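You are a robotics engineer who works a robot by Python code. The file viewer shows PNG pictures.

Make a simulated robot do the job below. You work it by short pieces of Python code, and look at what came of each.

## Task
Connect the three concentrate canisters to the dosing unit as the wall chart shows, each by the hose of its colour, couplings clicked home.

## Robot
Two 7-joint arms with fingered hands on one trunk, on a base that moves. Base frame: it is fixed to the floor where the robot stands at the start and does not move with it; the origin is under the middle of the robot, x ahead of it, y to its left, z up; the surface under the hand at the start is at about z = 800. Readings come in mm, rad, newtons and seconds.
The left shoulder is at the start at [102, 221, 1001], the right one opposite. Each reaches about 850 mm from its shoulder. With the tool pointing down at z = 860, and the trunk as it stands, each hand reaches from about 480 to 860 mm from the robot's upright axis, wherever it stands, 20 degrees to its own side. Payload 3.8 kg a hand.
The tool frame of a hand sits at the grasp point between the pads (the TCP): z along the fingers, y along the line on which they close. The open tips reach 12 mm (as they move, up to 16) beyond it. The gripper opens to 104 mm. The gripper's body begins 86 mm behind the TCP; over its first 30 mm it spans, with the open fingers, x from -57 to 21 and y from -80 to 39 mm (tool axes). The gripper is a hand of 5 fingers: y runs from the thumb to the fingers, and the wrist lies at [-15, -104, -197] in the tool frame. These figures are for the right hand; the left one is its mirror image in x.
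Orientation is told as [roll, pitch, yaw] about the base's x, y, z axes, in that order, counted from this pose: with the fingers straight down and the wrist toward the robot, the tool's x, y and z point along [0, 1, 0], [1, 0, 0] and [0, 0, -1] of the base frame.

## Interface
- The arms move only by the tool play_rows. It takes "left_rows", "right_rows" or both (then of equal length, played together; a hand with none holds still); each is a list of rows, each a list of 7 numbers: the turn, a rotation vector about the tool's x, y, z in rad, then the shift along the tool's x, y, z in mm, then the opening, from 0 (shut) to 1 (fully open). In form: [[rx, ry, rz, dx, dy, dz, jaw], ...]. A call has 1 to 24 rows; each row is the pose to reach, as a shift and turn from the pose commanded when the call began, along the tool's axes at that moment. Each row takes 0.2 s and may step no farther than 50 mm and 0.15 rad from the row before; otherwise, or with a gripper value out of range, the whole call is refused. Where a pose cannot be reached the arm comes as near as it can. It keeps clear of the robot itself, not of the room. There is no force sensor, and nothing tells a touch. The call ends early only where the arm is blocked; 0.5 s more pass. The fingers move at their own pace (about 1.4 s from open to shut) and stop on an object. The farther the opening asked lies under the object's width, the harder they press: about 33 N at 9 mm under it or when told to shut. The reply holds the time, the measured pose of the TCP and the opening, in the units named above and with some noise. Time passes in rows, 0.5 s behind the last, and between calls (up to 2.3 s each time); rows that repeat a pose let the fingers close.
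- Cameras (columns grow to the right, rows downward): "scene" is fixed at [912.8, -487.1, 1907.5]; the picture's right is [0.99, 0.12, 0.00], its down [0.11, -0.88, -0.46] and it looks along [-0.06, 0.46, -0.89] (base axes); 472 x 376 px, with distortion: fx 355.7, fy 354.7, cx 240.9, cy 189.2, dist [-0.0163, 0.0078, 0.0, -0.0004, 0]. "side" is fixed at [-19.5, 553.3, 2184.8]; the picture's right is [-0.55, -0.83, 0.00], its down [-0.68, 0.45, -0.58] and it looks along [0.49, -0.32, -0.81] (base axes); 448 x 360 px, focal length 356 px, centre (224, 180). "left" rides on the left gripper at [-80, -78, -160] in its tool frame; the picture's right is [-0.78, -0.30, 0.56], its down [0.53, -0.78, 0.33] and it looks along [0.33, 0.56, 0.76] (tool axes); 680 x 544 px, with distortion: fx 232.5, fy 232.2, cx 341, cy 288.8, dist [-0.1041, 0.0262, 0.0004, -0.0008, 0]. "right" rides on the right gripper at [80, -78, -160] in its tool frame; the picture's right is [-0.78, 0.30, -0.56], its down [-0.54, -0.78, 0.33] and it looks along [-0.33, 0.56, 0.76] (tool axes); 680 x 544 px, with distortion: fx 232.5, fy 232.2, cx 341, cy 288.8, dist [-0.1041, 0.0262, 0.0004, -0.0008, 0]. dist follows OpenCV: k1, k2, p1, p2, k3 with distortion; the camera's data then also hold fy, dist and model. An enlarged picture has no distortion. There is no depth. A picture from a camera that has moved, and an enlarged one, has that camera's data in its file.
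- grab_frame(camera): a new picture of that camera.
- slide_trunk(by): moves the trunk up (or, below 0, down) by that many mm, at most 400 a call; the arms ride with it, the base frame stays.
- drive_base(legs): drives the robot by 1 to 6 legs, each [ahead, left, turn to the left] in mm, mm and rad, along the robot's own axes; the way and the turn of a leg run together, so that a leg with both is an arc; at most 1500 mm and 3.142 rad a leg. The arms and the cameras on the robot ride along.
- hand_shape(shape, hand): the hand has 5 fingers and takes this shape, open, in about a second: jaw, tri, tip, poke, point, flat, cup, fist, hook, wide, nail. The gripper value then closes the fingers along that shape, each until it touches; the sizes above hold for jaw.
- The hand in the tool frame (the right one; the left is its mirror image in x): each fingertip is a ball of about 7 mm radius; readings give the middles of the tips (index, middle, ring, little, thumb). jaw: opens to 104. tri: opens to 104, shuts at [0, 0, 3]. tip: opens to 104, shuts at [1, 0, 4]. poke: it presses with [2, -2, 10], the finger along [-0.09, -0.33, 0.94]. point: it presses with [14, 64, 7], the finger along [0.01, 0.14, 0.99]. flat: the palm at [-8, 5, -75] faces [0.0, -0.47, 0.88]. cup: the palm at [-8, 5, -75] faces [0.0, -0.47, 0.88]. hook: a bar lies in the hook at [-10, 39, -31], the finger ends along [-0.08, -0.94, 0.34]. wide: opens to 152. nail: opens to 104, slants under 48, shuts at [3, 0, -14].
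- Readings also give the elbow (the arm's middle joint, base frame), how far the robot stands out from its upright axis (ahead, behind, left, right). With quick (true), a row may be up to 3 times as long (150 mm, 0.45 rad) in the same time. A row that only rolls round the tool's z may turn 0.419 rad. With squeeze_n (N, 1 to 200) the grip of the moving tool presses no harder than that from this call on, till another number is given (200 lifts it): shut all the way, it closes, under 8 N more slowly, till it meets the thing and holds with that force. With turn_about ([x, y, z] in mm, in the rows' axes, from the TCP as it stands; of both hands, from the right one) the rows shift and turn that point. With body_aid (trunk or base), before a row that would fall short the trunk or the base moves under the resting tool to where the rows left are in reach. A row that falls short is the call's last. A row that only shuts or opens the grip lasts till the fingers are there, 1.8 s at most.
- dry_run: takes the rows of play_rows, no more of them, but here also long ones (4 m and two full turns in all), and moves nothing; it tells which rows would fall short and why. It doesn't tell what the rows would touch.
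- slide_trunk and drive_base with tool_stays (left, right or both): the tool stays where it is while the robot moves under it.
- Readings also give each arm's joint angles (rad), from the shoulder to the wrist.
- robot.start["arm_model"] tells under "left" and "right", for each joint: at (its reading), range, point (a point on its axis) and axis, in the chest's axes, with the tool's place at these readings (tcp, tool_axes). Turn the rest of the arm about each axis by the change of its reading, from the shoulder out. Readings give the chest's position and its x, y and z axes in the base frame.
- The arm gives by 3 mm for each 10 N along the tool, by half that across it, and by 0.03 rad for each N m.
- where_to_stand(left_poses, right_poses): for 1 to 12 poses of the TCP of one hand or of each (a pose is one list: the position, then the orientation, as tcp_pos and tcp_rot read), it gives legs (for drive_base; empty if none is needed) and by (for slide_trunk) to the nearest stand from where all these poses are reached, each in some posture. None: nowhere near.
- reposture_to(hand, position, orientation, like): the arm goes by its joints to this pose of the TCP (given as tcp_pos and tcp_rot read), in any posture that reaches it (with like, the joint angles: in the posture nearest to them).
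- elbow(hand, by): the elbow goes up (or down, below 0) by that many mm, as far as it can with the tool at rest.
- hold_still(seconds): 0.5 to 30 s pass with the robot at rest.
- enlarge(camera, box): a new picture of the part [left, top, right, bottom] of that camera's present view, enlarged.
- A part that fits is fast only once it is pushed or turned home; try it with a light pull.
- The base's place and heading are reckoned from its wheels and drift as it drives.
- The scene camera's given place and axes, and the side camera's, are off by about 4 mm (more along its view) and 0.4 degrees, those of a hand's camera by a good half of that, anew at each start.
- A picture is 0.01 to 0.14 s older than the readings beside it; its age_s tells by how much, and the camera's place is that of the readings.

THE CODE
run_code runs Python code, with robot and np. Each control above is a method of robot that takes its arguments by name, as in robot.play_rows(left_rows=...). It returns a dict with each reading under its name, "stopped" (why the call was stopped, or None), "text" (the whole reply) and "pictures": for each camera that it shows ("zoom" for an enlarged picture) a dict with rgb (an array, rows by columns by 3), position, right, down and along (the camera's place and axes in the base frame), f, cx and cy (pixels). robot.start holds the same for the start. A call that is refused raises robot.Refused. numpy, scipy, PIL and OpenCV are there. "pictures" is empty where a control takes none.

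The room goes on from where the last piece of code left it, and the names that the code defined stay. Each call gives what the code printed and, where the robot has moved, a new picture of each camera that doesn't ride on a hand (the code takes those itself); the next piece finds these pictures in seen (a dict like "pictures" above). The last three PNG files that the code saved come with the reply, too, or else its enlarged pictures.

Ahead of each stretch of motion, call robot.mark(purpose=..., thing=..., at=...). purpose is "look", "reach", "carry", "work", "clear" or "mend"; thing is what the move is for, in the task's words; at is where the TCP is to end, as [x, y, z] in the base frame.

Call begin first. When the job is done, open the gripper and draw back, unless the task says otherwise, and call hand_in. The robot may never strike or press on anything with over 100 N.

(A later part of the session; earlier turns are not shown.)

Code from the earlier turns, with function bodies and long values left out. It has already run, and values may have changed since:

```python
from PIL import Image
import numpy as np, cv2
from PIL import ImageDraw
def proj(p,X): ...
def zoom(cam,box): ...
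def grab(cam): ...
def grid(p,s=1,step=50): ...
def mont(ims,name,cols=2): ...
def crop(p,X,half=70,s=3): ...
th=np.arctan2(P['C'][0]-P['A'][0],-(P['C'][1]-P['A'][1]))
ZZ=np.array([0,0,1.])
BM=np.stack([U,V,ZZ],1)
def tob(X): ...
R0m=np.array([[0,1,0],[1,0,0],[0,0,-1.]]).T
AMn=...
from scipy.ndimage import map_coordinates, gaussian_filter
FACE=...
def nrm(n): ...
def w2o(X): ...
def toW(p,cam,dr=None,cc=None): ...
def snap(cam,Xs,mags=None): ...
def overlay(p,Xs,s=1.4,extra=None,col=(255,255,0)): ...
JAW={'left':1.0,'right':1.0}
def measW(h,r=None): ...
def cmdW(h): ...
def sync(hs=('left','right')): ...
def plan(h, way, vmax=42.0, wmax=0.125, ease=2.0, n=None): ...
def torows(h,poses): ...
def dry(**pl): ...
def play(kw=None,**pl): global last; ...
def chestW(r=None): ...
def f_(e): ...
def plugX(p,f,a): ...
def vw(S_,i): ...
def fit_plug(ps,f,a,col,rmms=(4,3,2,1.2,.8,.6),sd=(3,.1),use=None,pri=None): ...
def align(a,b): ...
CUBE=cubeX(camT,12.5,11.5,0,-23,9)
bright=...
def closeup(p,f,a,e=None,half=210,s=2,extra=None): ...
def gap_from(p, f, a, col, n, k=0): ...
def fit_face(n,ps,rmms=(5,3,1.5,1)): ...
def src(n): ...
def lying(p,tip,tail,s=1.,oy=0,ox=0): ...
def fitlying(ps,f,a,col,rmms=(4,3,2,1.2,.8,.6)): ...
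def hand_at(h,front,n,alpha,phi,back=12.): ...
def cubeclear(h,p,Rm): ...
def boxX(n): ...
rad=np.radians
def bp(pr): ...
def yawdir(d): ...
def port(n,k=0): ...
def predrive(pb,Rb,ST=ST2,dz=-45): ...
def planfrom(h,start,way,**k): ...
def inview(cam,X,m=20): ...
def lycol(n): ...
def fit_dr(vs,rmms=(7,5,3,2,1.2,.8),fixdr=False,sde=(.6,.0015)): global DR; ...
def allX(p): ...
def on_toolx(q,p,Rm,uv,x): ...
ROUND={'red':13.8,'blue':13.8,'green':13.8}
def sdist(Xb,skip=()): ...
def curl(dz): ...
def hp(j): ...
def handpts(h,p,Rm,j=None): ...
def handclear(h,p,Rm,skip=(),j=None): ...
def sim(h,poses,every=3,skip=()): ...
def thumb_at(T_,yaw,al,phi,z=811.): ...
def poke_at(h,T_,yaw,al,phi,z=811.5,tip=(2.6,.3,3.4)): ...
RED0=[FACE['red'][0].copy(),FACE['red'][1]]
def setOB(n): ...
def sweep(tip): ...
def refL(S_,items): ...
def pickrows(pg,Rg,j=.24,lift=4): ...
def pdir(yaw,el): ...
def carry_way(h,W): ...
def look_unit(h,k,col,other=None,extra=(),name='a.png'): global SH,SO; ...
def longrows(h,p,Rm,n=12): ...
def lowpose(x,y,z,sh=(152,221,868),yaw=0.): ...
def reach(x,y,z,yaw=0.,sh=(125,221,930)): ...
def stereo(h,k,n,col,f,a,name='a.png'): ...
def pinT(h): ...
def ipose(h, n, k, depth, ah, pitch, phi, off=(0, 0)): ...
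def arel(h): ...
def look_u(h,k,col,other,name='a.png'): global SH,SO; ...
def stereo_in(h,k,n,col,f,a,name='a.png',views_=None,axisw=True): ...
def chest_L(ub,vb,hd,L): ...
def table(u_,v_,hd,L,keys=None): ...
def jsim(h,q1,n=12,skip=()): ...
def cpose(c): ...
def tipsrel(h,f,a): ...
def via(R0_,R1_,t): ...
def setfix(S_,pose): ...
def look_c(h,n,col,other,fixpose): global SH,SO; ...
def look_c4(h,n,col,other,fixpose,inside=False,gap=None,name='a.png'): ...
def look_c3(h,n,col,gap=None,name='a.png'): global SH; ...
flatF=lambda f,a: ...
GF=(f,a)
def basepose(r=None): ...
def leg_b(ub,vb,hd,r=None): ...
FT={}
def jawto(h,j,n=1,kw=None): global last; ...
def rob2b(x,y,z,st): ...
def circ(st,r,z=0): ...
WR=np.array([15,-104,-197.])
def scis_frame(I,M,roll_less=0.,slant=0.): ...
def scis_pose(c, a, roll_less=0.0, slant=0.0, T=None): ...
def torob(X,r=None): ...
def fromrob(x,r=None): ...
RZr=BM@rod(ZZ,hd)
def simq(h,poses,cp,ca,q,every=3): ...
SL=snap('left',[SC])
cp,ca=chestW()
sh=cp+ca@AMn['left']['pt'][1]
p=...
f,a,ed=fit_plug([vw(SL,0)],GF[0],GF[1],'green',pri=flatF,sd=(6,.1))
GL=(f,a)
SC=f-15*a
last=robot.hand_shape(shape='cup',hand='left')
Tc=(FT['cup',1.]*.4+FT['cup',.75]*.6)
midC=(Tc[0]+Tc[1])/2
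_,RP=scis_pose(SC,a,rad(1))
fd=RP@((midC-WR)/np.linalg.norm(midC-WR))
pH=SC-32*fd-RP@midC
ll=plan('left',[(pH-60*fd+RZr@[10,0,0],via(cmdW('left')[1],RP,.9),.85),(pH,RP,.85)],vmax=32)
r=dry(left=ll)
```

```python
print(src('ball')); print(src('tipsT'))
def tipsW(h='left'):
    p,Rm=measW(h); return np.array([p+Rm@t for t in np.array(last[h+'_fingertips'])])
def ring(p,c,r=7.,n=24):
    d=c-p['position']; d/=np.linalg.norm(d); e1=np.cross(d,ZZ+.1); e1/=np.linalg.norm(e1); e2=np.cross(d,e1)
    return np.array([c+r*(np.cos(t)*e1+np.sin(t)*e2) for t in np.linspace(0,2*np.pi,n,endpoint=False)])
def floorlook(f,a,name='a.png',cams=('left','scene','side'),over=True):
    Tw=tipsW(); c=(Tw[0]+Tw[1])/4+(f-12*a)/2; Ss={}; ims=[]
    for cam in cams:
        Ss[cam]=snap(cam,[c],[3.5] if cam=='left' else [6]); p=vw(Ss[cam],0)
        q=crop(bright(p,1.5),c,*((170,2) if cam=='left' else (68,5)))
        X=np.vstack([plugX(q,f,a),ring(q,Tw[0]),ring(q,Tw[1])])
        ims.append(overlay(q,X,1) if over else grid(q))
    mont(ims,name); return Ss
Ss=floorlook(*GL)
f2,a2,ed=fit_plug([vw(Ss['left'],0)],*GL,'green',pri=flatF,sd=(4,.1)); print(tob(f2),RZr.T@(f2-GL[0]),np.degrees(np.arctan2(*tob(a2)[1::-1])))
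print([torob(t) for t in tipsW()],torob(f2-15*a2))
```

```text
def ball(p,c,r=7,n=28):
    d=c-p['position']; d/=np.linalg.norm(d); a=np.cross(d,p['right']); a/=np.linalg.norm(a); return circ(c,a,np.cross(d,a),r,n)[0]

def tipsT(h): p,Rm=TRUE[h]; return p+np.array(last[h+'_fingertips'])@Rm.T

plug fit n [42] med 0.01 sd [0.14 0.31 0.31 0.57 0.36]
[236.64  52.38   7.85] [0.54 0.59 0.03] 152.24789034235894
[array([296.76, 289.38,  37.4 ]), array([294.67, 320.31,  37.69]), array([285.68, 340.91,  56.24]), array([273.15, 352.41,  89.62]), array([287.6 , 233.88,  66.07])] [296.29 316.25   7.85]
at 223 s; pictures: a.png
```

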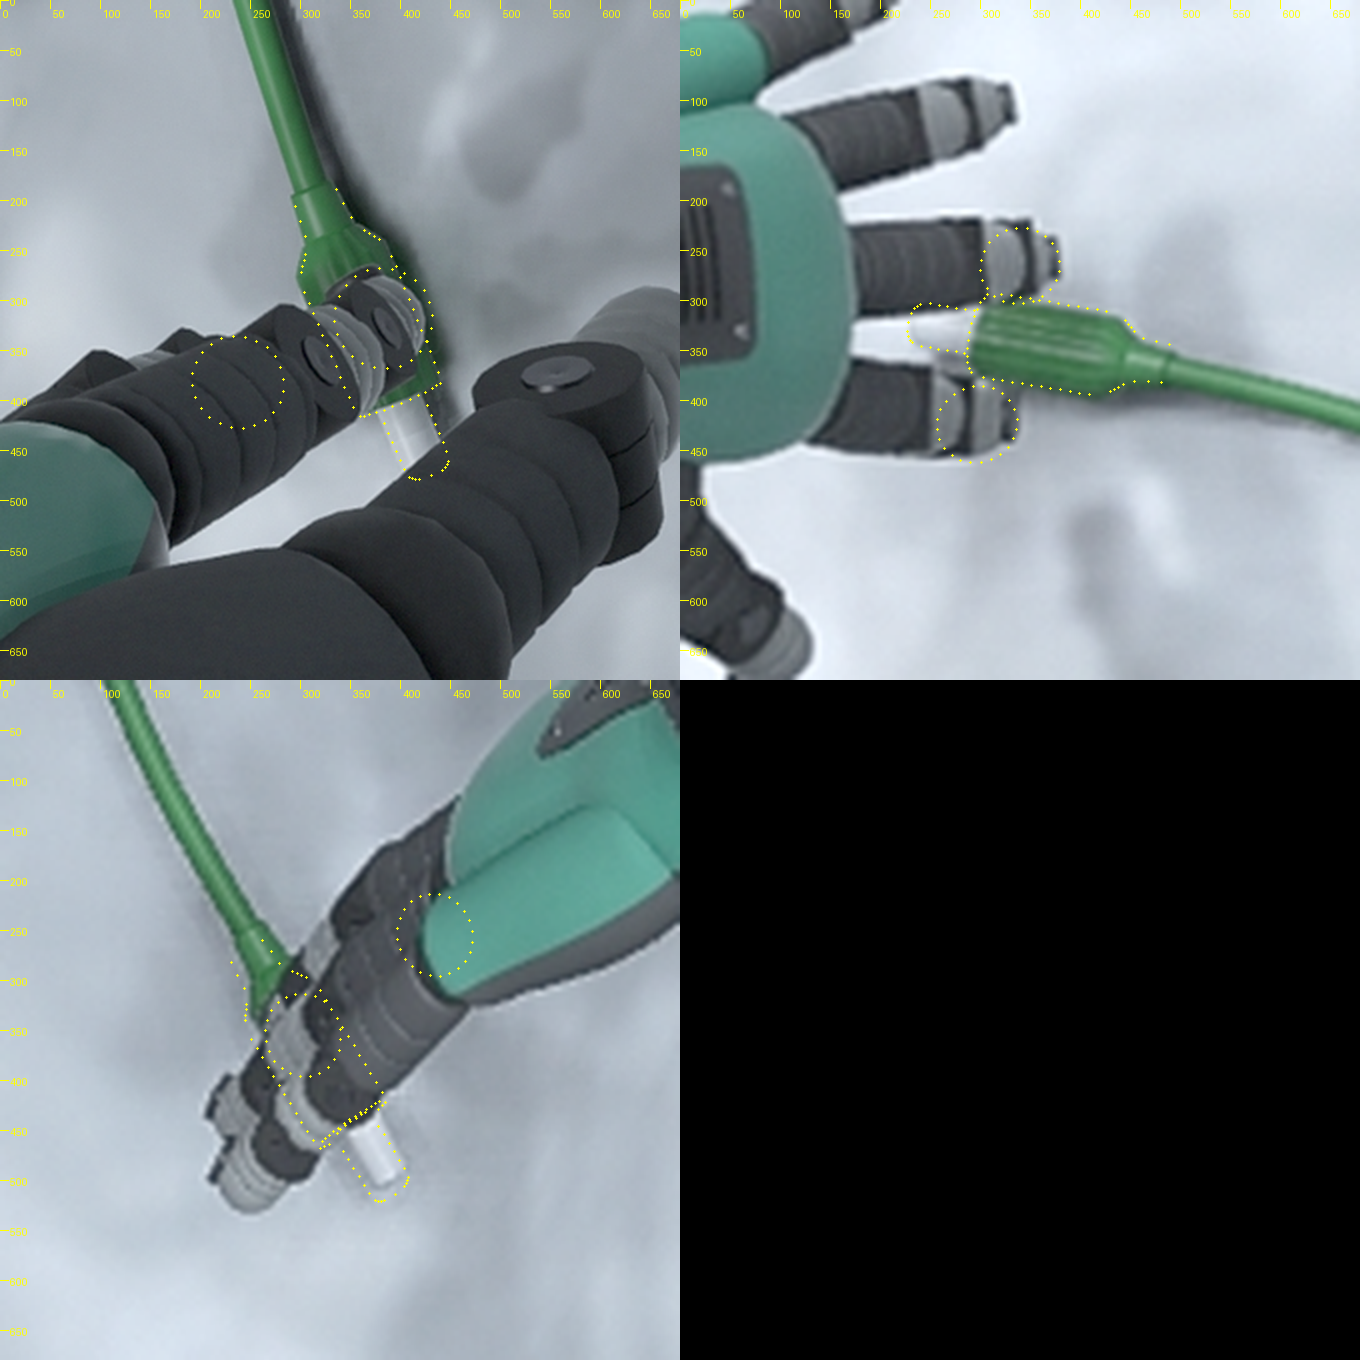

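```python
GL=(f2,a2); SC=f2-15*a2
pc,Rc_=cmdW('left'); Tw=tipsW(); dlt=SC-(Tw[0]+Tw[1])/2; dlt[2]+=6.6-7.85
pm,Rm=measW('left'); print('flat tips after',[torob(pm+dlt+Rm@t) for t in FT['flat',1.][:2]],'move',RZr.T@dlt)
ll=[(pc+dlt*t,Rc_,.85) for t in (.3,.6,.82,.95,1.)]
r=dry(left=ll)
if 'every row' in r['text']:
    play(left=ll); print(last['left_fingertips']); print([torob(t) for t in tipsW()])
    Ss=floorlook(*GL)
```

```text
flat tips after [array([297.46, 307.7 ,   8.48]), array([297.14, 332.85,   8.  ])] move [  0.58  11.4  -30.95]
dry: [5] every row is in reach
left fingertips at the last pose, as now bent (base frame): [[207.0, 135.0, 6.0], [208.0, 165.0, 7.0], [199.0, 187.0, 26.0], [188.0, 199.0, 59.0], [194.0, 80.0, 35.0]]
left t 224.5 bench [163.58  45.9   57.37] err [ 1.64  0.98 -1.3 ] rot err mrad [-3.28 -5.7   1.3 ] w 55.7 q [0.689, 0.134, -1.009, 0.276, 0.319, -0.67, 1.019] elbow [140.56  11.02 582.97]
chest [12.9, -152.4, 889.7] [0.8568, -0.0565, -0.5126] ["left joints allow a turn about the tool's z of: [0.349, 0.0]"]
[[-18.1, 92.1, -20.2], [10.2, 104.6, -17.3], [37.0, 97.6, -23.0], [63.3, 74.3, -36.0], [-53.9, 41.5, -35.1]]
[array([296.67, 303.06,   6.32]), array([293.61, 333.97,   7.02]), array([285.38, 353.91,  25.3 ]), array([272.69, 365.34,  58.65]), array([287.5 , 246.87,  35.01])]
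at 224 s; pictures: scene, side, a.png
```

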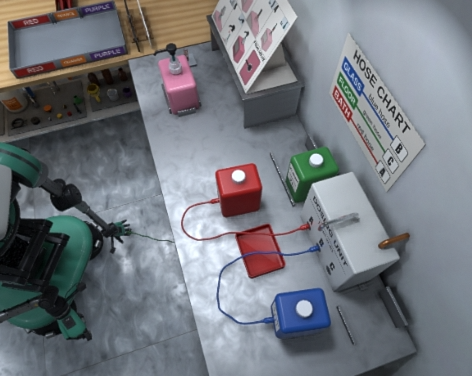

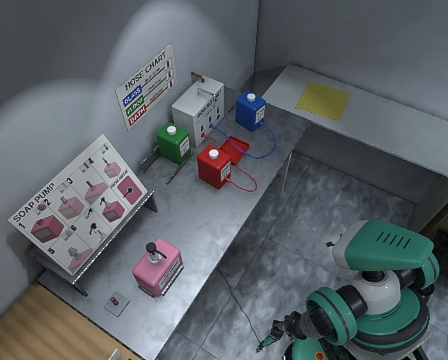

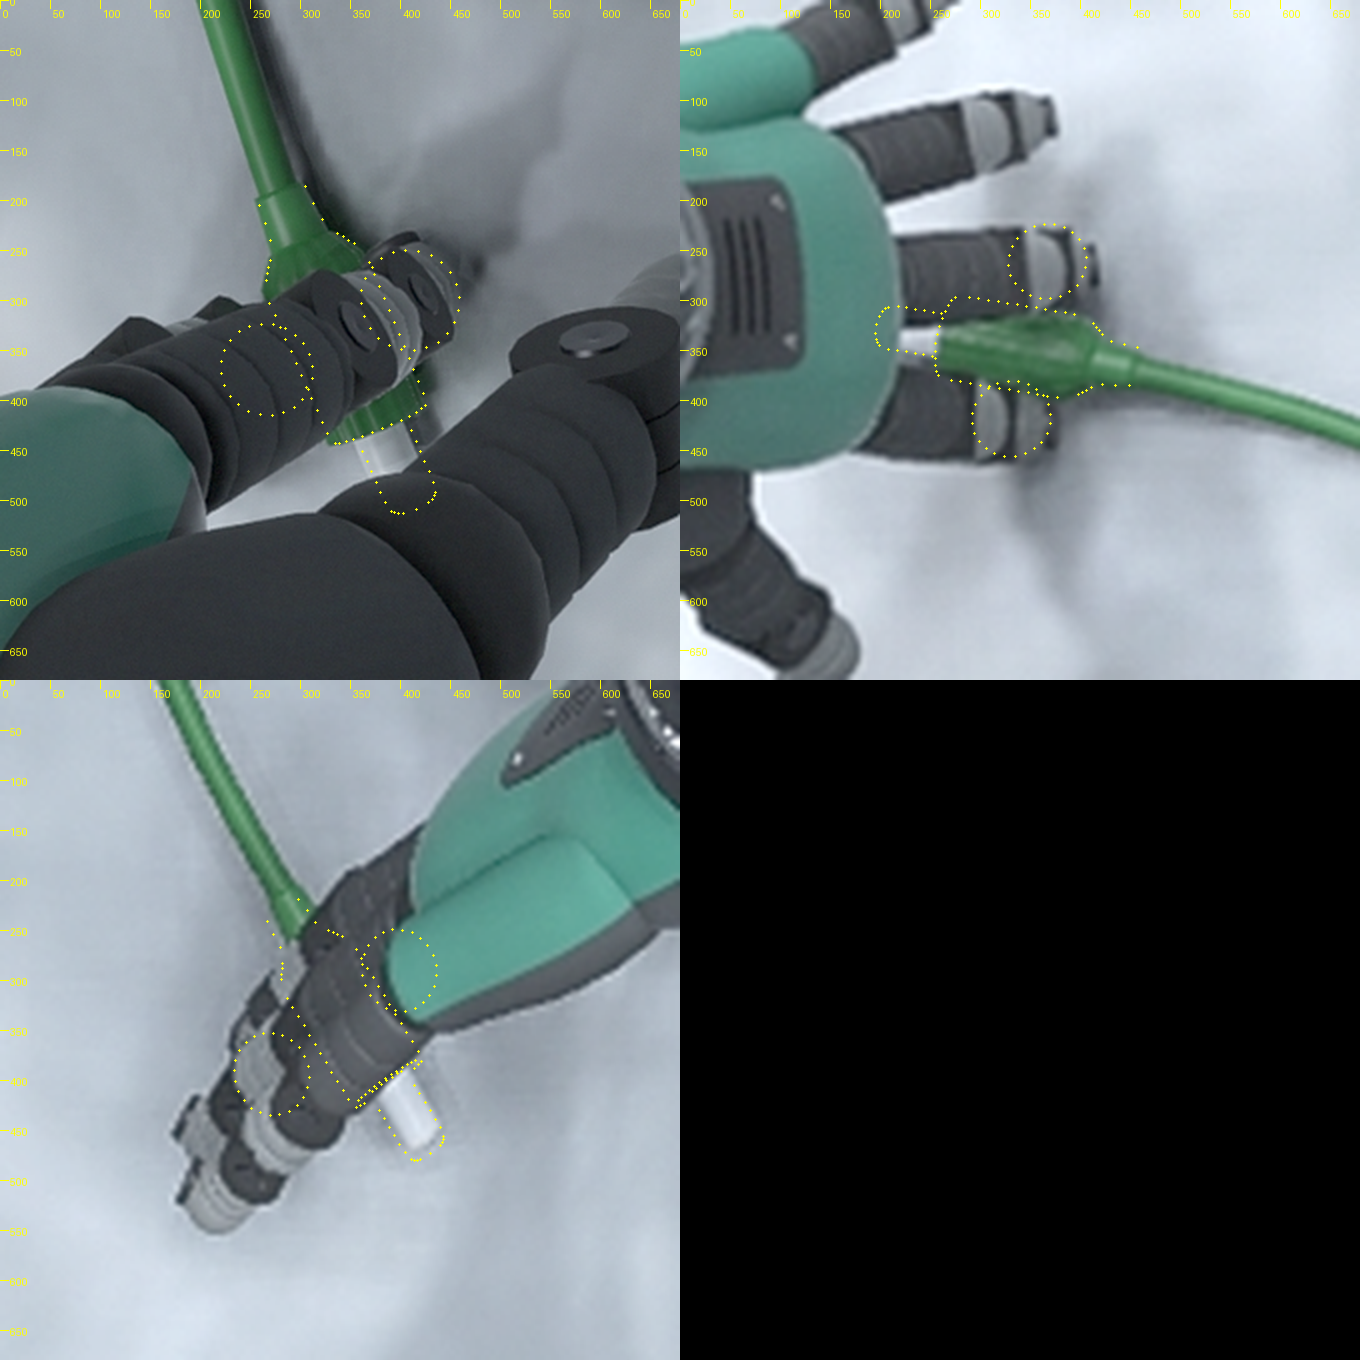

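```python
last=robot.hand_shape(shape='flat',hand='left'); JAW['left']=1.; sync()
def gapIM(): 
    T=np.array(last['left_fingertips']); return np.linalg.norm(T[0]-T[1])-14
print(last['time_s'],last['stopped'],last['left_gripper_width'],last['left_fingertips'],'gap',gapIM()); print([torob(t) for t in tipsW()])
Ss=floorlook(*GL)
```

```text
225.4 None 0.0 [[-13.6, 94.0, -22.2], [11.9, 106.9, -20.4], [32.9, 98.3, -24.4], [55.1, 71.3, -30.7], [-42.9, 54.8, -45.6]] gap 14.633895997576023
[array([297.74, 307.97,   8.1 ]), array([296.58, 336.58,   8.22]), array([287.91, 350.75,  24.19]), array([269.34, 357.09,  53.79]), array([299.83, 262.67,  37.87])]
at 226 s; pictures: scene, side, a.png
```

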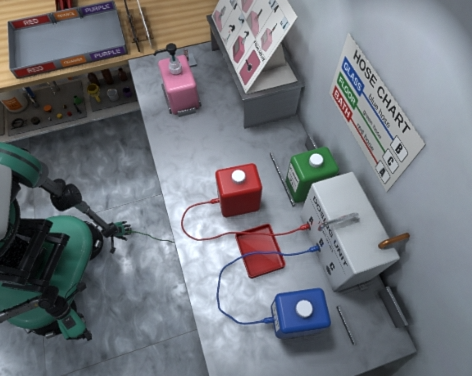

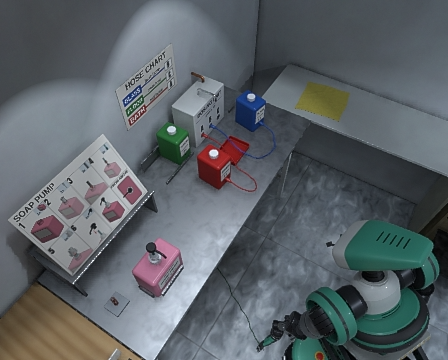

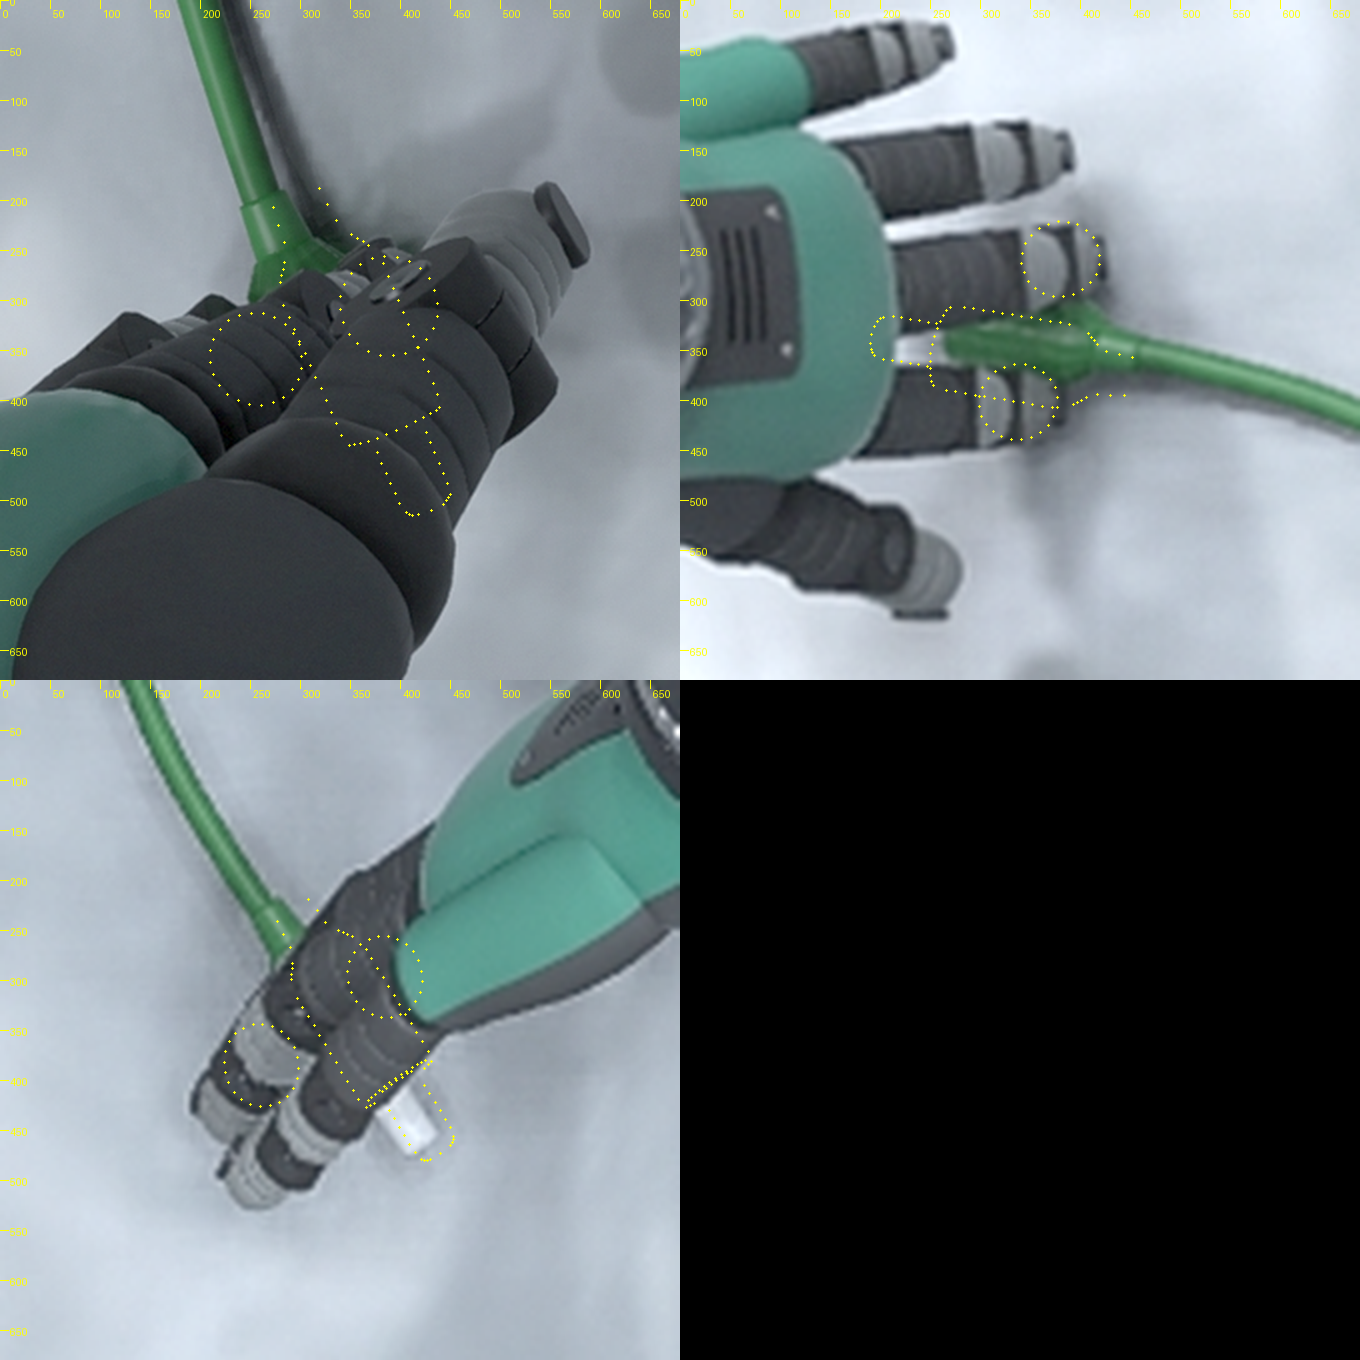

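```python
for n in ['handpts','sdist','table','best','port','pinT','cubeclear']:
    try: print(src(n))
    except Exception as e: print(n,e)
# top-view map of the bench from the scene camera
def topmap(pics,z=805,u0=500,u1=1100,v0=-830,v1=130,s=1.2):
    uu,vv=np.meshgrid(np.arange(u1,u0,-1/s),np.arange(v1,v0,-1/s),indexing='ij'); X=np.stack([uu,vv,np.full(uu.shape,z)],-1).reshape(-1,3)@BM.T
    out=np.zeros((len(X),3),np.uint8)
    for p in pics:
        uv=proj(p,X); h,w=p['rgb'].shape[:2]; ok=(uv[:,0]>=0)&(uv[:,0]<w-1)&(uv[:,1]>=0)&(uv[:,1]<h-1)
        for c in range(3): out[ok,c]=map_coordinates(p['rgb'][...,c],[uv[ok,1],uv[ok,0]],order=1)
    im=Image.fromarray(out.reshape(*uu.shape,3)); d=ImageDraw.Draw(im)
    for u in range(int(np.ceil(u0/50)*50),u1,50):
        y=(u1-u)*s; d.text((2,y-5),str(u),fill=(255,255,0))
        for v in range(int(np.ceil(v0/50)*50),v1,50): x=(v1-v)*s; d.ellipse([x-1,y-1,x+1,y+1],fill=(255,255,0))
    for v in range(int(np.ceil(v0/50)*50),v1,50): d.text(((v1-v)*s-10,2),str(v),fill=(255,255,0))
    return im
def scenemap(**k):
    ps=[toW(grab('scene'),'scene')]+[toW(zoom('scene',b_),'scene') for b_ in([160,110,320,237],[180,220,340,347])]
    return topmap(ps,**k)
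scenemap().save('a.png')
```

```text
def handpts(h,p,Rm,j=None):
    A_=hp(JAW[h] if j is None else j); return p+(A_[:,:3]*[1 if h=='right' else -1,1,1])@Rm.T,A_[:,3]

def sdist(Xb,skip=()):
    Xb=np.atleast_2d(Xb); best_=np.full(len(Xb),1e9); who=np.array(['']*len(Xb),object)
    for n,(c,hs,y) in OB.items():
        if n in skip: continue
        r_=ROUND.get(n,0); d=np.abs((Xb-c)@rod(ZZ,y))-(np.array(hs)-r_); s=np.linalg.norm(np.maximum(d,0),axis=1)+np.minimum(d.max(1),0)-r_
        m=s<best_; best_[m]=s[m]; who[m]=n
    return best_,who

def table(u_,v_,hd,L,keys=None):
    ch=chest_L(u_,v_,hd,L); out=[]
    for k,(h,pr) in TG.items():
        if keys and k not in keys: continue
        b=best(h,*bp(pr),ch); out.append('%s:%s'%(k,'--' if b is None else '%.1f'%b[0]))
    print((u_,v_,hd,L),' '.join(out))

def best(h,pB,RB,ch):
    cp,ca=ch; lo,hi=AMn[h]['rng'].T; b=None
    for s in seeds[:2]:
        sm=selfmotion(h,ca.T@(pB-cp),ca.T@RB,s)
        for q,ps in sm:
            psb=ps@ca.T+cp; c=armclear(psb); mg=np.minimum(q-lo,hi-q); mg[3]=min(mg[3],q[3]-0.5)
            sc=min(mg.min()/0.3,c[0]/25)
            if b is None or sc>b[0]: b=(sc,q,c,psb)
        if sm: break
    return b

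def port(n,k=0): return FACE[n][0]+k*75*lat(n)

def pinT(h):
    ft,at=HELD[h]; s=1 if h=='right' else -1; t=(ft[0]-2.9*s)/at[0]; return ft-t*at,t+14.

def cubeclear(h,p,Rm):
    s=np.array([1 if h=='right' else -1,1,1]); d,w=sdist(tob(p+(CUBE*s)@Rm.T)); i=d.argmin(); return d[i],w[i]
at 227 s; pictures: a.png
```

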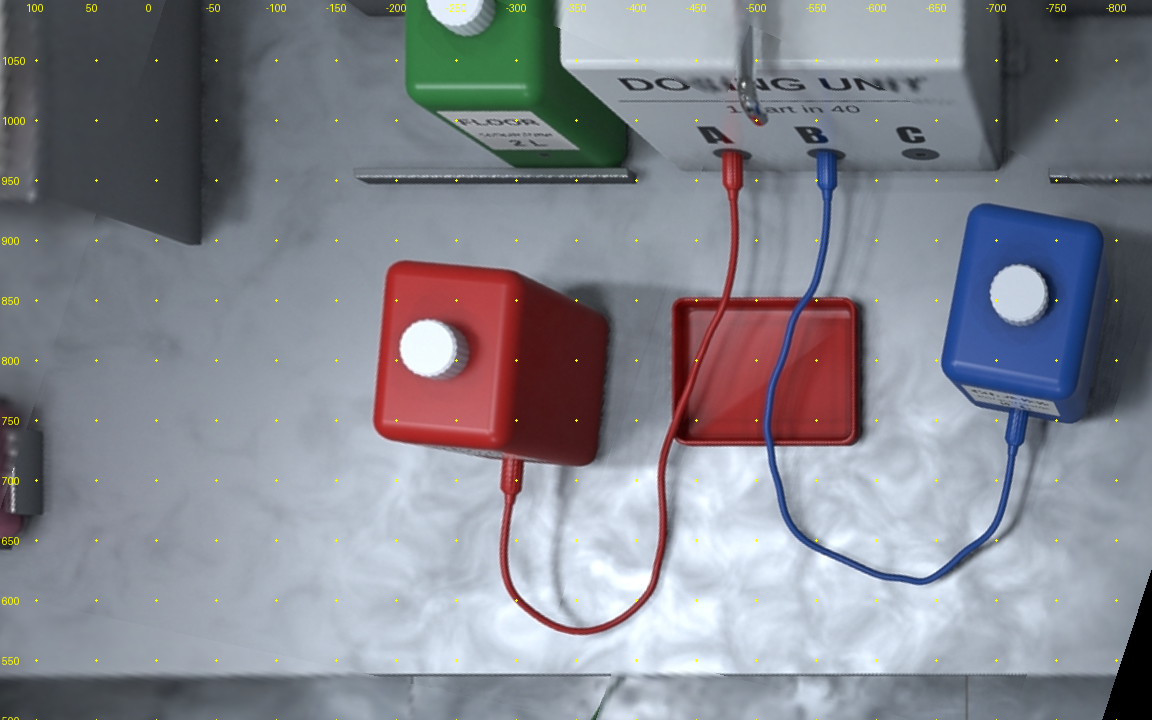

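```python
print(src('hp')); print(CUBE.shape, ROUND)
G=port('green'); nG=nrm('green'); PC=port('unit',-1); print(tob(G),tob(nG),tob(PC),tob(nrm('unit')))
for h in ('left','right'):
  for nm,P,n_ in (('G',G,nG),('C',PC,nrm('unit'))):
    print(h,nm)
    for al in (20,25,31,36):
        row=[]
        for ph in (-.6,-.3,0,.3,.6,.9):
            cs=[]
            for back in (0,20,35):
                p,Rm=hand_at(h,P-back*n_,n_,rad(al),ph,16.); X,r_=handpts(h,p,Rm,0.); d,w=sdist(tob(X)); d=d-r_; d[:2]+=50
                cc=cubeclear(h,p,Rm); i=d.argmin(); cs.append(min((d[i],w[i]+str(i)),(cc[0],'cam'+cc[1])))
            m=min(cs); row.append('%4.0f %-10s'%m)
        print('  ',al,' '.join(row))
```

```text
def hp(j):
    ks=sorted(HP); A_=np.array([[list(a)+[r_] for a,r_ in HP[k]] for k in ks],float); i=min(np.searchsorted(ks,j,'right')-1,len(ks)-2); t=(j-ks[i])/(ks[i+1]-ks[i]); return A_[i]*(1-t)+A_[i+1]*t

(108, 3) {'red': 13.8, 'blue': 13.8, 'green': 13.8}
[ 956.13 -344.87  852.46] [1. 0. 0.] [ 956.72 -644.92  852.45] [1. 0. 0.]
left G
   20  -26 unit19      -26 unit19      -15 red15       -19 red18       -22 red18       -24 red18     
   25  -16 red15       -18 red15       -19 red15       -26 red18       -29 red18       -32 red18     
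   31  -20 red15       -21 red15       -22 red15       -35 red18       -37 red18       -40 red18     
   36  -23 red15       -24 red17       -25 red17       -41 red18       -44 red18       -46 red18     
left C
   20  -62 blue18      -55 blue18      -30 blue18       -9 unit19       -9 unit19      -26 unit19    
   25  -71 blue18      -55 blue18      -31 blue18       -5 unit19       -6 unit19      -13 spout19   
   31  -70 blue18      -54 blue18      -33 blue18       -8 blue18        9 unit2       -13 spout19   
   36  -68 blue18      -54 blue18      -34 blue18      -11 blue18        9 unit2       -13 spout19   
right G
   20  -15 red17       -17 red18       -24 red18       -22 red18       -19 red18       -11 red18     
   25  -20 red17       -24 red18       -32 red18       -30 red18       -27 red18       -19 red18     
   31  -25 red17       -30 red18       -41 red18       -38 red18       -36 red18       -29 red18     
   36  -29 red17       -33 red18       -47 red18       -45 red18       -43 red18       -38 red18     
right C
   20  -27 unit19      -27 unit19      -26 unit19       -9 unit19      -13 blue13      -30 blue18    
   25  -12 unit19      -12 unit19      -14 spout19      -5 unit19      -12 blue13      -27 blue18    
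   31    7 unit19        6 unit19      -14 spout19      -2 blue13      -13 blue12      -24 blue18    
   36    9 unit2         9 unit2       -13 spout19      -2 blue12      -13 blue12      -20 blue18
at 227 s; pictures: none, as the robot has not moved
```

```python
print(np.c_[np.arange(len(hp(0.))),hp(0.)]); print(RED0, tob(RED0[0]), np.degrees(RED0[1]-th), tob(FACE['red'][0]),np.degrees(FACE['red'][1]-th))
def gtable(pinch=14.,backs=(0,18),hs=('left','right'),als=(15,20,25,31),phs=(-.6,-.3,0,.15,.3,.45,.6,.9),P=G,n_=nG):
  for h in hs:
    print(h,phs)
    for al in als:
        row=[]
        for ph in phs:
            cs=[]
            for back in backs:
                p,Rm=hand_at(h,P-back*n_,n_,rad(al),ph,pinch); X,r_=handpts(h,p,Rm,0.); d,w=sdist(tob(X)); d=d-r_; d[:2]+=50; d[19]+=50
                cc=cubeclear(h,p,Rm); i=d.argmin(); cs.append(min((d[i],w[i]+str(i)),(cc[0],'cam'+cc[1])))
            m=min(cs); row.append('%4.0f %-9s'%m)
        print('  ',al,' '.join(row))
gtable()
sv=FACE['red']; FACE['red']=RED0; setOB('red'); print('ORIGINAL'); gtable(); FACE['red']=sv; setOB('red')
```

```text
[[   0.     3.    11.   -13.     7. ]
 [   1.     3.   -13.   -14.     7. ]
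 [   2.     4.    29.   -20.     8.5]
 [   3.     6.    44.   -40.     9. ]
 [   4.     7.    35.   -58.     9.5]
 [   5.     2.   -36.   -21.     9. ]
 [   6.    -9.     3.   -40.     8.5]
 [   7.   -10.    32.   -32.9    8.5]
 [   8.   -26.     1.   -47.     8.5]
 [   9.   -27.    29.   -37.4    8.5]
 [  10.   -39.     0.   -56.     8. ]
 [  11.   -42.    21.   -48.4    8. ]
 [  12.     8.    25.   -76.    14. ]
 [  13.   -15.    26.   -74.    14. ]
 [  14.   -30.    24.   -74.    14. ]
 [  15.   -45.    19.   -77.    13. ]
 [  16.     0.   -42.   -55.    17. ]
 [  17.   -15.   -10.   -85.    36. ]
 [  18.   -15.   -45.  -118.    34. ]
 [  19.    83.6  -84.  -168.5   19. ]
 [  20.    50.   -80.  -165.     8. ]]
[array([752.98,   9.52, 852.32]), np.float64(0.4048486709622127)] [ 686.82 -308.78  852.32] -1.7360495869443864 [ 713.43 -320.14  852.32] -5.236332011967558
left (-0.6, -0.3, 0, 0.15, 0.3, 0.45, 0.6, 0.9)
   15  -42 camunit    -38 camunit    -10 camunit      5 green2       5 green2       5 green2       5 green2       2 red18    
   20  -26 camunit    -26 camunit     -8 camunit      2 red18        0 red18       -1 red18       -3 red18       -5 red18    
   25  -10 camunit    -10 camunit     -2 camunit     -6 red18       -8 red18       -9 red18      -10 red18      -13 red18    
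   31   -1 red15       -2 red15       -9 red18      -14 red18      -16 red18      -17 red18      -19 red18      -21 red18    
right (-0.6, -0.3, 0, 0.15, 0.3, 0.45, 0.6, 0.9)
   15    5 green2       5 green2       3 red18        4 red18        5 green2       5 green2       5 green2      -7 camunit  
   20    4 red17       -1 red18       -5 red18       -4 red18       -3 red18       -1 red18        0 red18       -3 camunit  
   25   -1 red17       -9 red18      -13 red18      -12 red18      -11 red18       -9 red18       -8 red18       -3 red18    
   31   -7 red18      -17 red18      -22 red18      -21 red18      -20 red18      -18 red18      -17 red18      -13 red18    
ORIGINAL
left (-0.6, -0.3, 0, 0.15, 0.3, 0.45, 0.6, 0.9)
   15  -42 camunit    -38 camunit    -10 camunit      5 green2       5 green2       5 green2       5 green2       5 rail2    
   20  -26 camunit    -26 camunit     -8 camunit      6 green2       6 green2       6 green2       6 green2       5 rail2    
   25  -10 camunit    -10 camunit     -2 camunit      6 green2       6 green2       6 green2       6 green2       5 rail2    
   31    7 green2       7 green2       7 green2       7 green2       7 green2       7 red18        6 red18        5 red18    
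right (-0.6, -0.3, 0, 0.15, 0.3, 0.45, 0.6, 0.9)
   15    5 green2       5 green2       5 green2       5 green2       5 green2       5 green2       5 green2      -7 camunit  
   20    6 green2       5 green2       5 green2       5 green2       5 green2       5 green2       5 green2      -3 camunit  
   25    6 green2       6 green2       6 green2       6 green2       6 green2       6 green2       6 green2      -1 camunit  
   31    6 red18        4 red18        5 red18        5 red18        6 red18        6 red18        7 green2       5 rail2
at 227 s; pictures: none, as the robot has not moved
```

```python
pc,Rc_=cmdW('left')
robot.mark(purpose='mend',thing='green hose (lift its coupling off the floor)',at=[float(x) for x in w2o(pc+60*ZZ)])
ll=[(pc+z*ZZ+RZr@[z*z/400,0,0],Rc_,1.) for z in (4,10,19,31,44,54,60)]
play(left=ll); print(last['left_fingertips'],'gap',gapIM()); print([torob(t) for t in tipsW()])
def heldguess(back=15.):
    p,Rm=measW('left'); T=np.array(last['left_fingertips']); mid,e1,d,n=scis_frame(T[0],T[1]); a=Rm@n
    return p+Rm@mid+back*a,a
Ss=floorlook(*heldguess())
```

```text
left t 229.4 bench [171.2   40.21 118.57] err [-0.37 -1.59  1.1 ] rot err mrad [ 0.93 -0.86  0.37] w 96.0 q [0.529, 0.504, -1.026, 1.058, 0.312, -1.04, 1.168] elbow [151.9  130.12 604.07]
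chest [12.6, -152.6, 890.2] [0.8561, -0.0566, -0.5137] ["left joints allow a turn about the tool's z of: [1.396, -0.698]"]
[[-11.7, 96.2, -24.6], [9.9, 106.7, -19.8], [32.9, 98.3, -24.4], [54.6, 72.6, -32.0], [-40.9, 56.4, -46.7]] gap 10.49183537426299
[array([309.69, 309.12,  70.21]), array([306.04, 333.27,  68.39]), array([297.32, 349.25,  85.4 ]), array([280.64, 355.68, 114.89]), array([310.44, 263.64,  99.46])]
at 229 s; pictures: scene, side, a.png
```

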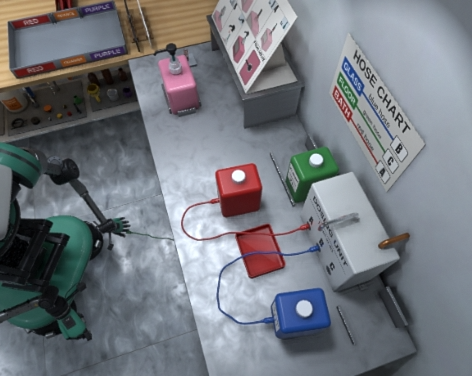

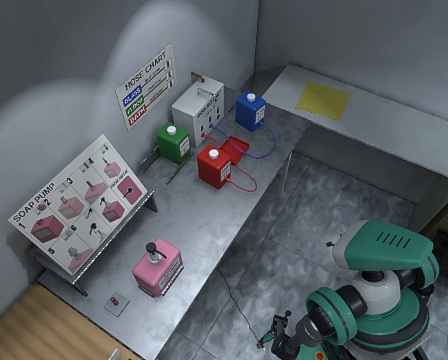

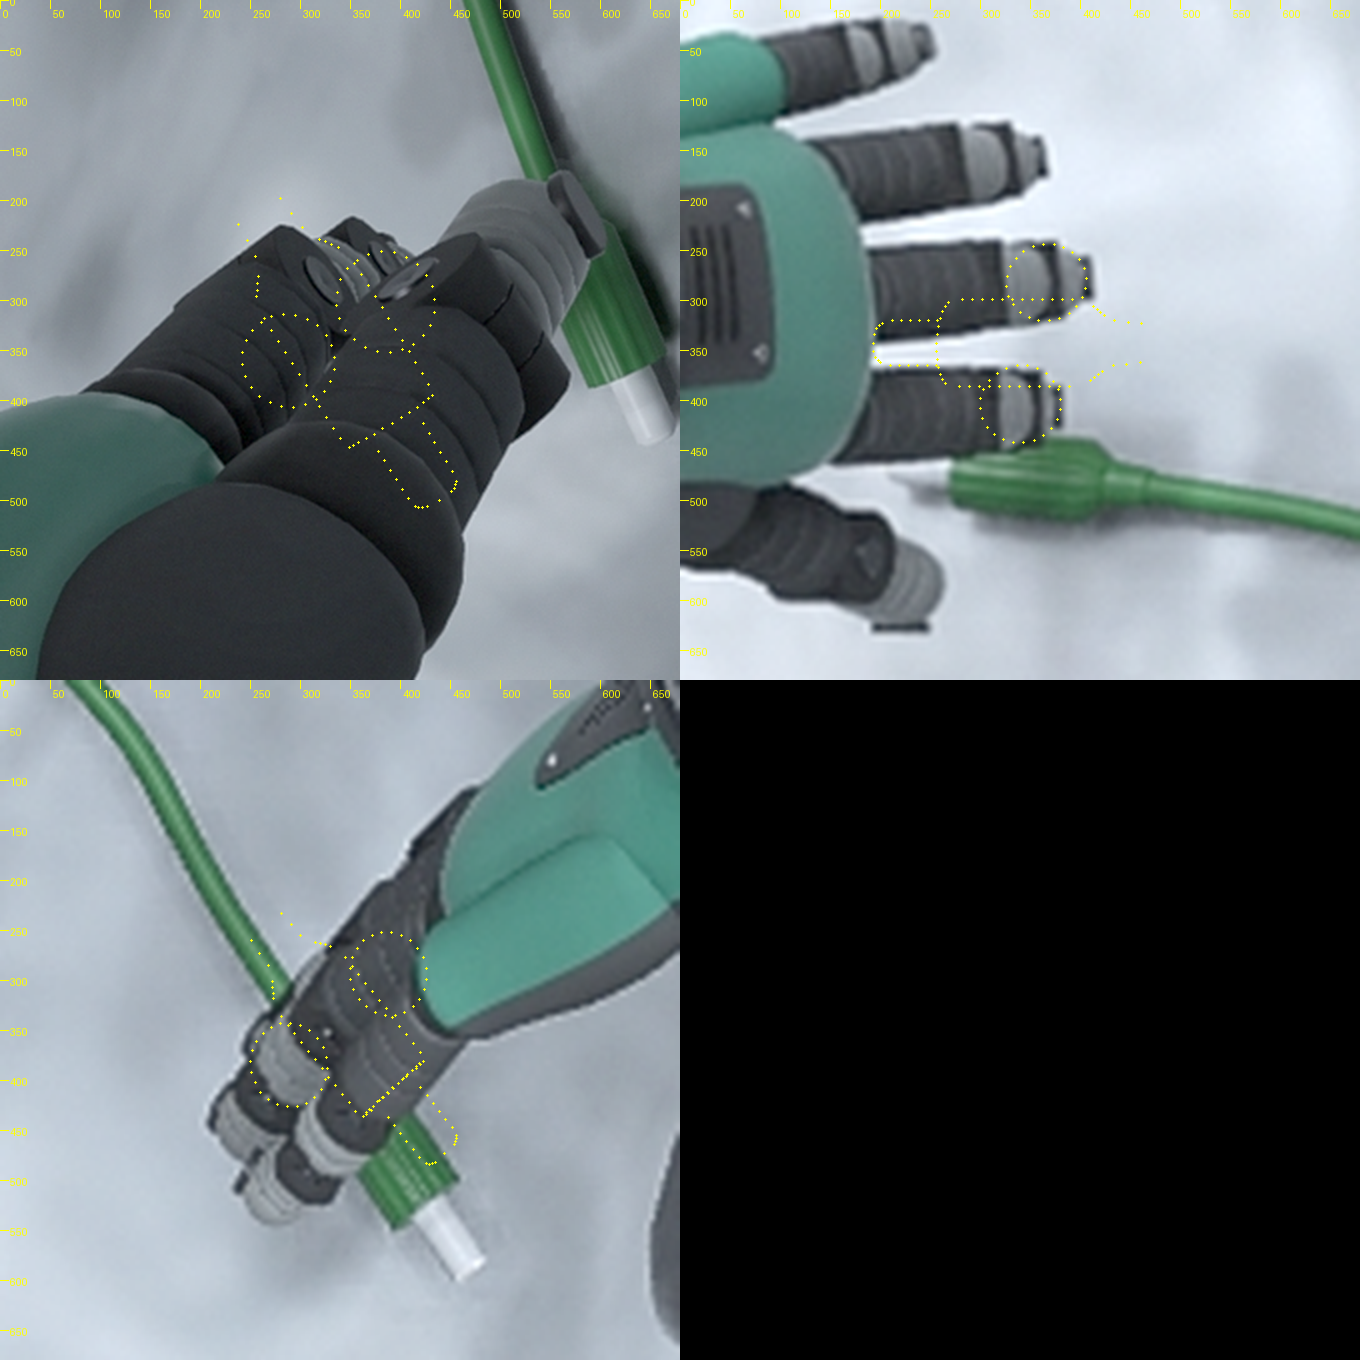

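```python
SL=snap('left',[GL[0]-10*GL[1]]); p=vw(SL,0)
f3,a3,ed=fit_plug([p],*GL,'green',pri=flatF,sd=(8,.15),rmms=(7,5,4,3,2,1.2,.8,.6))
print('moved',RZr.T@(f3-GL[0]),'yaw',np.degrees(np.arctan2(*tob(a3)[1::-1])),'robot',torob(f3))
mont([closeup(p,f3,a3,half=200,s=2),overlay(bright(vw(SL,-1),1.4),[f3],1)],'a.png')
print(robot.start.keys())
```

```text
plug fit n [52] med 0.05 sd [0.11 0.21 0.31 0.45 0.35]
moved [-1.63 -1.16  0.01] yaw 156.56013800054302 robot [279.56 314.89   7.86]
dict_keys(['stopped', 'text', 'time_s', 'left_tcp_pos', 'left_tcp_rot', 'left_gripper_width', 'left_shape', 'left_fingertips', 'left_joint angles', 'left_elbow', 'right_tcp_pos', 'right_tcp_rot', 'right_gripper_width', 'right_shape', 'right_fingertips', 'right_joint angles', 'right_elbow', 'trunk travel left (down, up)', 'robot x, y, heading', 'stands out', 'chest position', 'chest axes', 'pictures', 'arm_model'])
at 229 s; pictures: a.png
```

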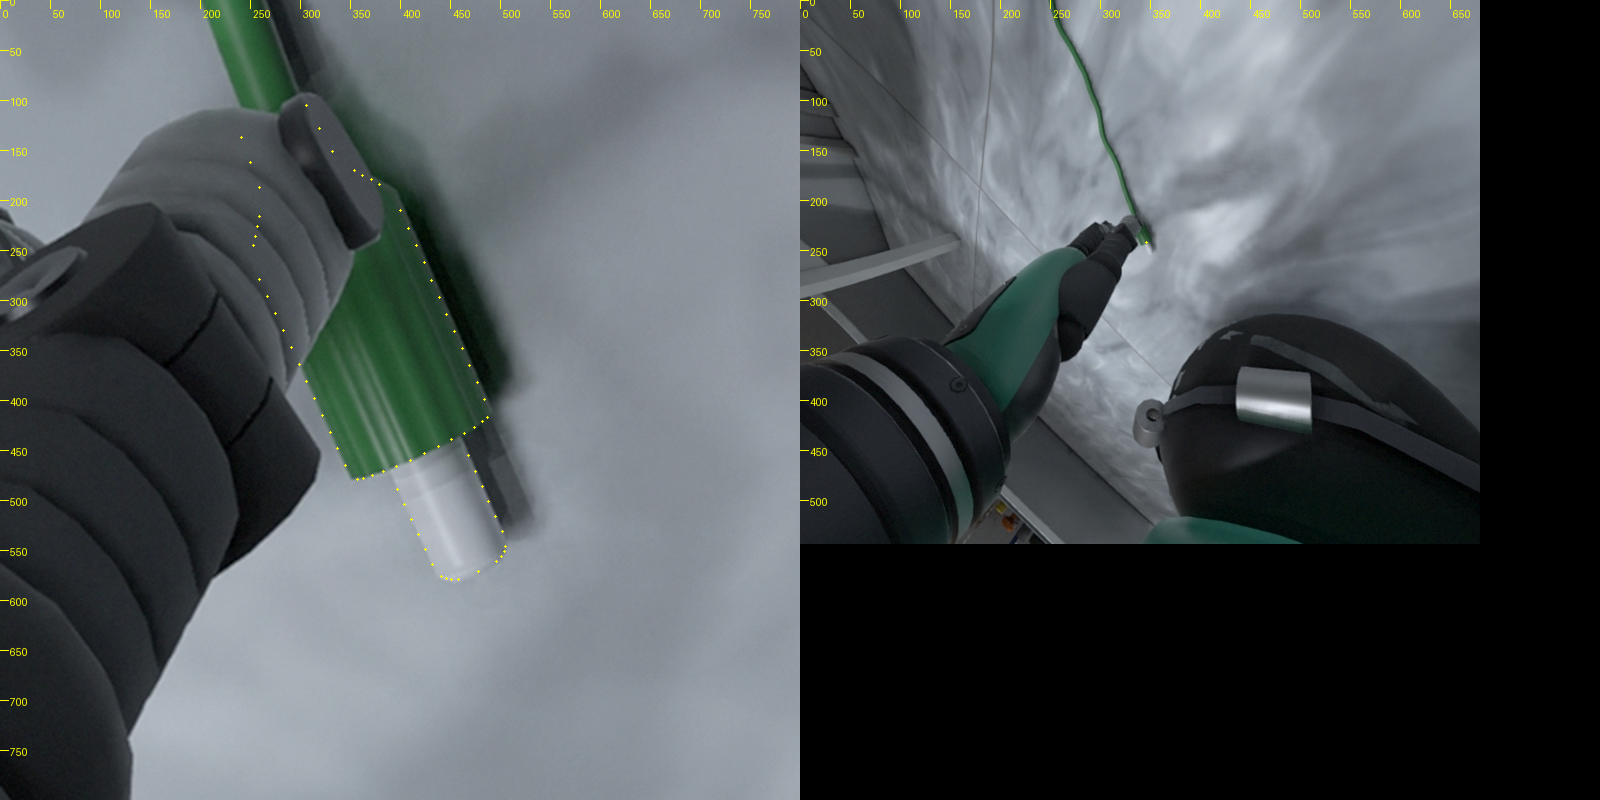

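```python
GL=(f3,a3); Tf=np.array(last['left_fingertips'])
for sl in (-5,5):
    p,Rm=scis_pose(f3-33*a3,a3,rad(1),rad(sl),T=Tf); print(sl,'wrist',torob(p+Rm@WR),[torob(p+Rm@t) for t in Tf[:3]],'cam',torob(p+Rm@[-80,-78,-160]))
```

```text
-5 wrist [299.87 212.29 256.29] [array([313.49, 305.58,   8.04]), array([311.38, 329.97,   7.61]), array([303.36, 345.43,  25.43])] cam [314.48 146.51 175.49]
5 wrist [343.18 216.09 256.29] [array([313.52, 305.58,   8.04]), array([311.35, 329.97,   7.61]), array([306.5 , 345.71,  26.31])] cam [343.68 149.07 175.19]
at 229 s; pictures: none, as the robot has not moved
```

```python
cp,ca=chestW(); sh=cp+ca@AMn['left']['pt'][1]
print('earlier wrist distance', 'now',np.linalg.norm(measW('left')[0]+measW('left')[1]@WR-sh))
for rl,sl in ((1,-5),(3,-5),(4,-5),(5,-5),(3,-8),(4,-8),(5,-8),(4,-2)):
    c=f3-32*a3; p,Rm=scis_pose(c,a3,rad(rl),rad(sl),T=Tf); zl=min((p+Rm@t)[2] for t in Tf[:2]); p[2]+=6.5-zl
    ll=plan('left',[(p+25*ZZ,Rm,1.),(p,Rm,1.)],n=6)
    print(rl,sl,'wrist',torob(p+Rm@WR),'d %.1f'%np.linalg.norm(p+Rm@WR-sh),[round((p+Rm@t)[2],1) for t in Tf[:2]],robot.dry_run(left_rows=torows('left',ll))['text'].split('\n')[0][:110])
```

```text
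earlier wrist distance now 566.4512583073611
1 -5 wrist [298.87 212.21 255.18] d 631.3 [np.float64(6.9), np.float64(6.5)] left hand would fall short: row 5, 6 (row 5: the arm is stretched; short by 5.0 mm and 0.0 rad; no clear postu
3 -5 wrist [297.81 220.92 259.07] d 627.2 [np.float64(7.8), np.float64(6.5)] left hand would fall short: row 6 (row 6: the arm is stretched; short by 4.0 mm and 0.0 rad; no clear posture 
4 -5 wrist [297.28 225.31 260.89] d 625.3 [np.float64(8.2), np.float64(6.5)] every row is in reach
5 -5 wrist [296.76 229.74 262.65] d 623.5 [np.float64(8.6), np.float64(6.5)] every row is in reach
3 -8 wrist [284.7  219.77 257.56] d 625.8 [np.float64(7.8), np.float64(6.5)] every row is in reach
4 -8 wrist [284.09 224.16 259.38] d 623.9 [np.float64(8.2), np.float64(6.5)] every row is in reach
5 -8 wrist [283.49 228.58 261.12] d 622.1 [np.float64(8.6), np.float64(6.5)] every row is in reach
4 -2 wrist [310.53 226.48 261.71] d 627.6 [np.float64(8.2), np.float64(6.5)] left hand would fall short: row 6 (row 6: the arm is stretched; short by 5.0 mm and 0.0 rad; no clear posture
at 229 s; pictures: scene, side
```

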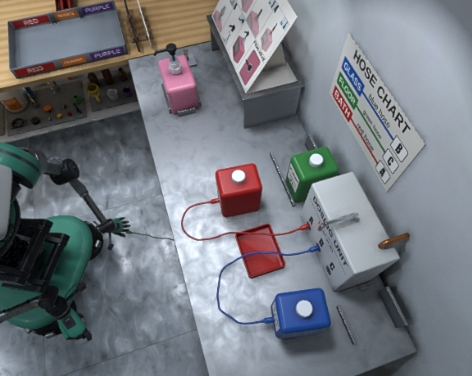

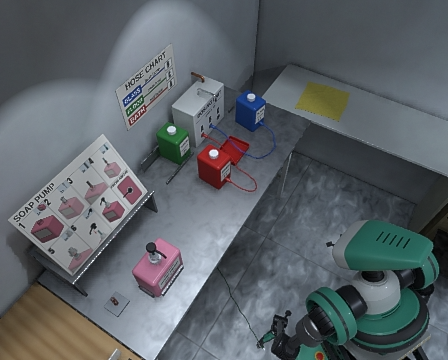

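```python
def forkpose(c,a,rl,sl,zmin=6.8,T=None):
    T=Tf if T is None else T
    p,Rm=scis_pose(c,a,rad(rl),rad(sl),T=T); p[2]+=zmin-min((p+Rm@t)[2] for t in T[:2]); return p,Rm
c=f3-33*a3+RZr@[0,-1.,0]
p,Rm=forkpose(c,a3,4.5,-7,7.0); fd=Rm@(((Tf[0]+Tf[1])/2-WR)/270)
robot.mark(purpose='mend',thing='green hose coupling on the floor (fork it)',at=[float(x) for x in w2o(p)])
ll=plan('left',[(p+22*ZZ+RZr@[0,-4,0],Rm,1.),(p+9*ZZ+RZr@[0,-1.5,0],Rm,1.),(p,Rm,1.)],vmax=14,wmax=.05)
r=dry(left=ll)
if 'every row' in r['text']:
    play(left=ll); print(last['left_fingertips'],'gap',gapIM()); print([torob(t) for t in tipsW()],'aim',torob(c))
    Ss=floorlook(*GL)
```

```text
dry: [7] every row is in reach
left fingertips at the last pose, as now bent (base frame): [[225.0, 135.0, 9.0], [225.0, 160.0, 7.0], [216.0, 177.0, 23.0], [200.0, 186.0, 53.0], [218.0, 91.0, 38.0]]
left t 231.2 bench [170.35  41.47  53.17] err [-0.23 -0.11  0.81] rot err mrad [ 2.84 -1.21 -2.28] w 96.0 q [0.679, 0.15, -1.1, 0.316, 0.258, -0.639, 1.114] elbow [139.42  20.78 582.47]
chest [12.7, -152.0, 890.4] [0.8571, -0.0566, -0.5121] ["left joints allow a turn about the tool's z of: [0.349, 0.0]"]
[[-11.7, 96.2, -24.6], [9.6, 107.5, -18.8], [32.9, 98.3, -24.4], [54.6, 72.6, -32.0], [-40.9, 56.4, -46.7]] gap 10.799596770915446
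[array([313.27, 304.24,   9.83]), array([311.35, 328.77,   6.69]), array([302.86, 345.07,  24.61]), array([284.98, 352.52,  53.14]), array([309.14, 258.68,  38.68])] aim [312.44 316.67   7.83]
at 231 s; pictures: scene, side, a.png
```

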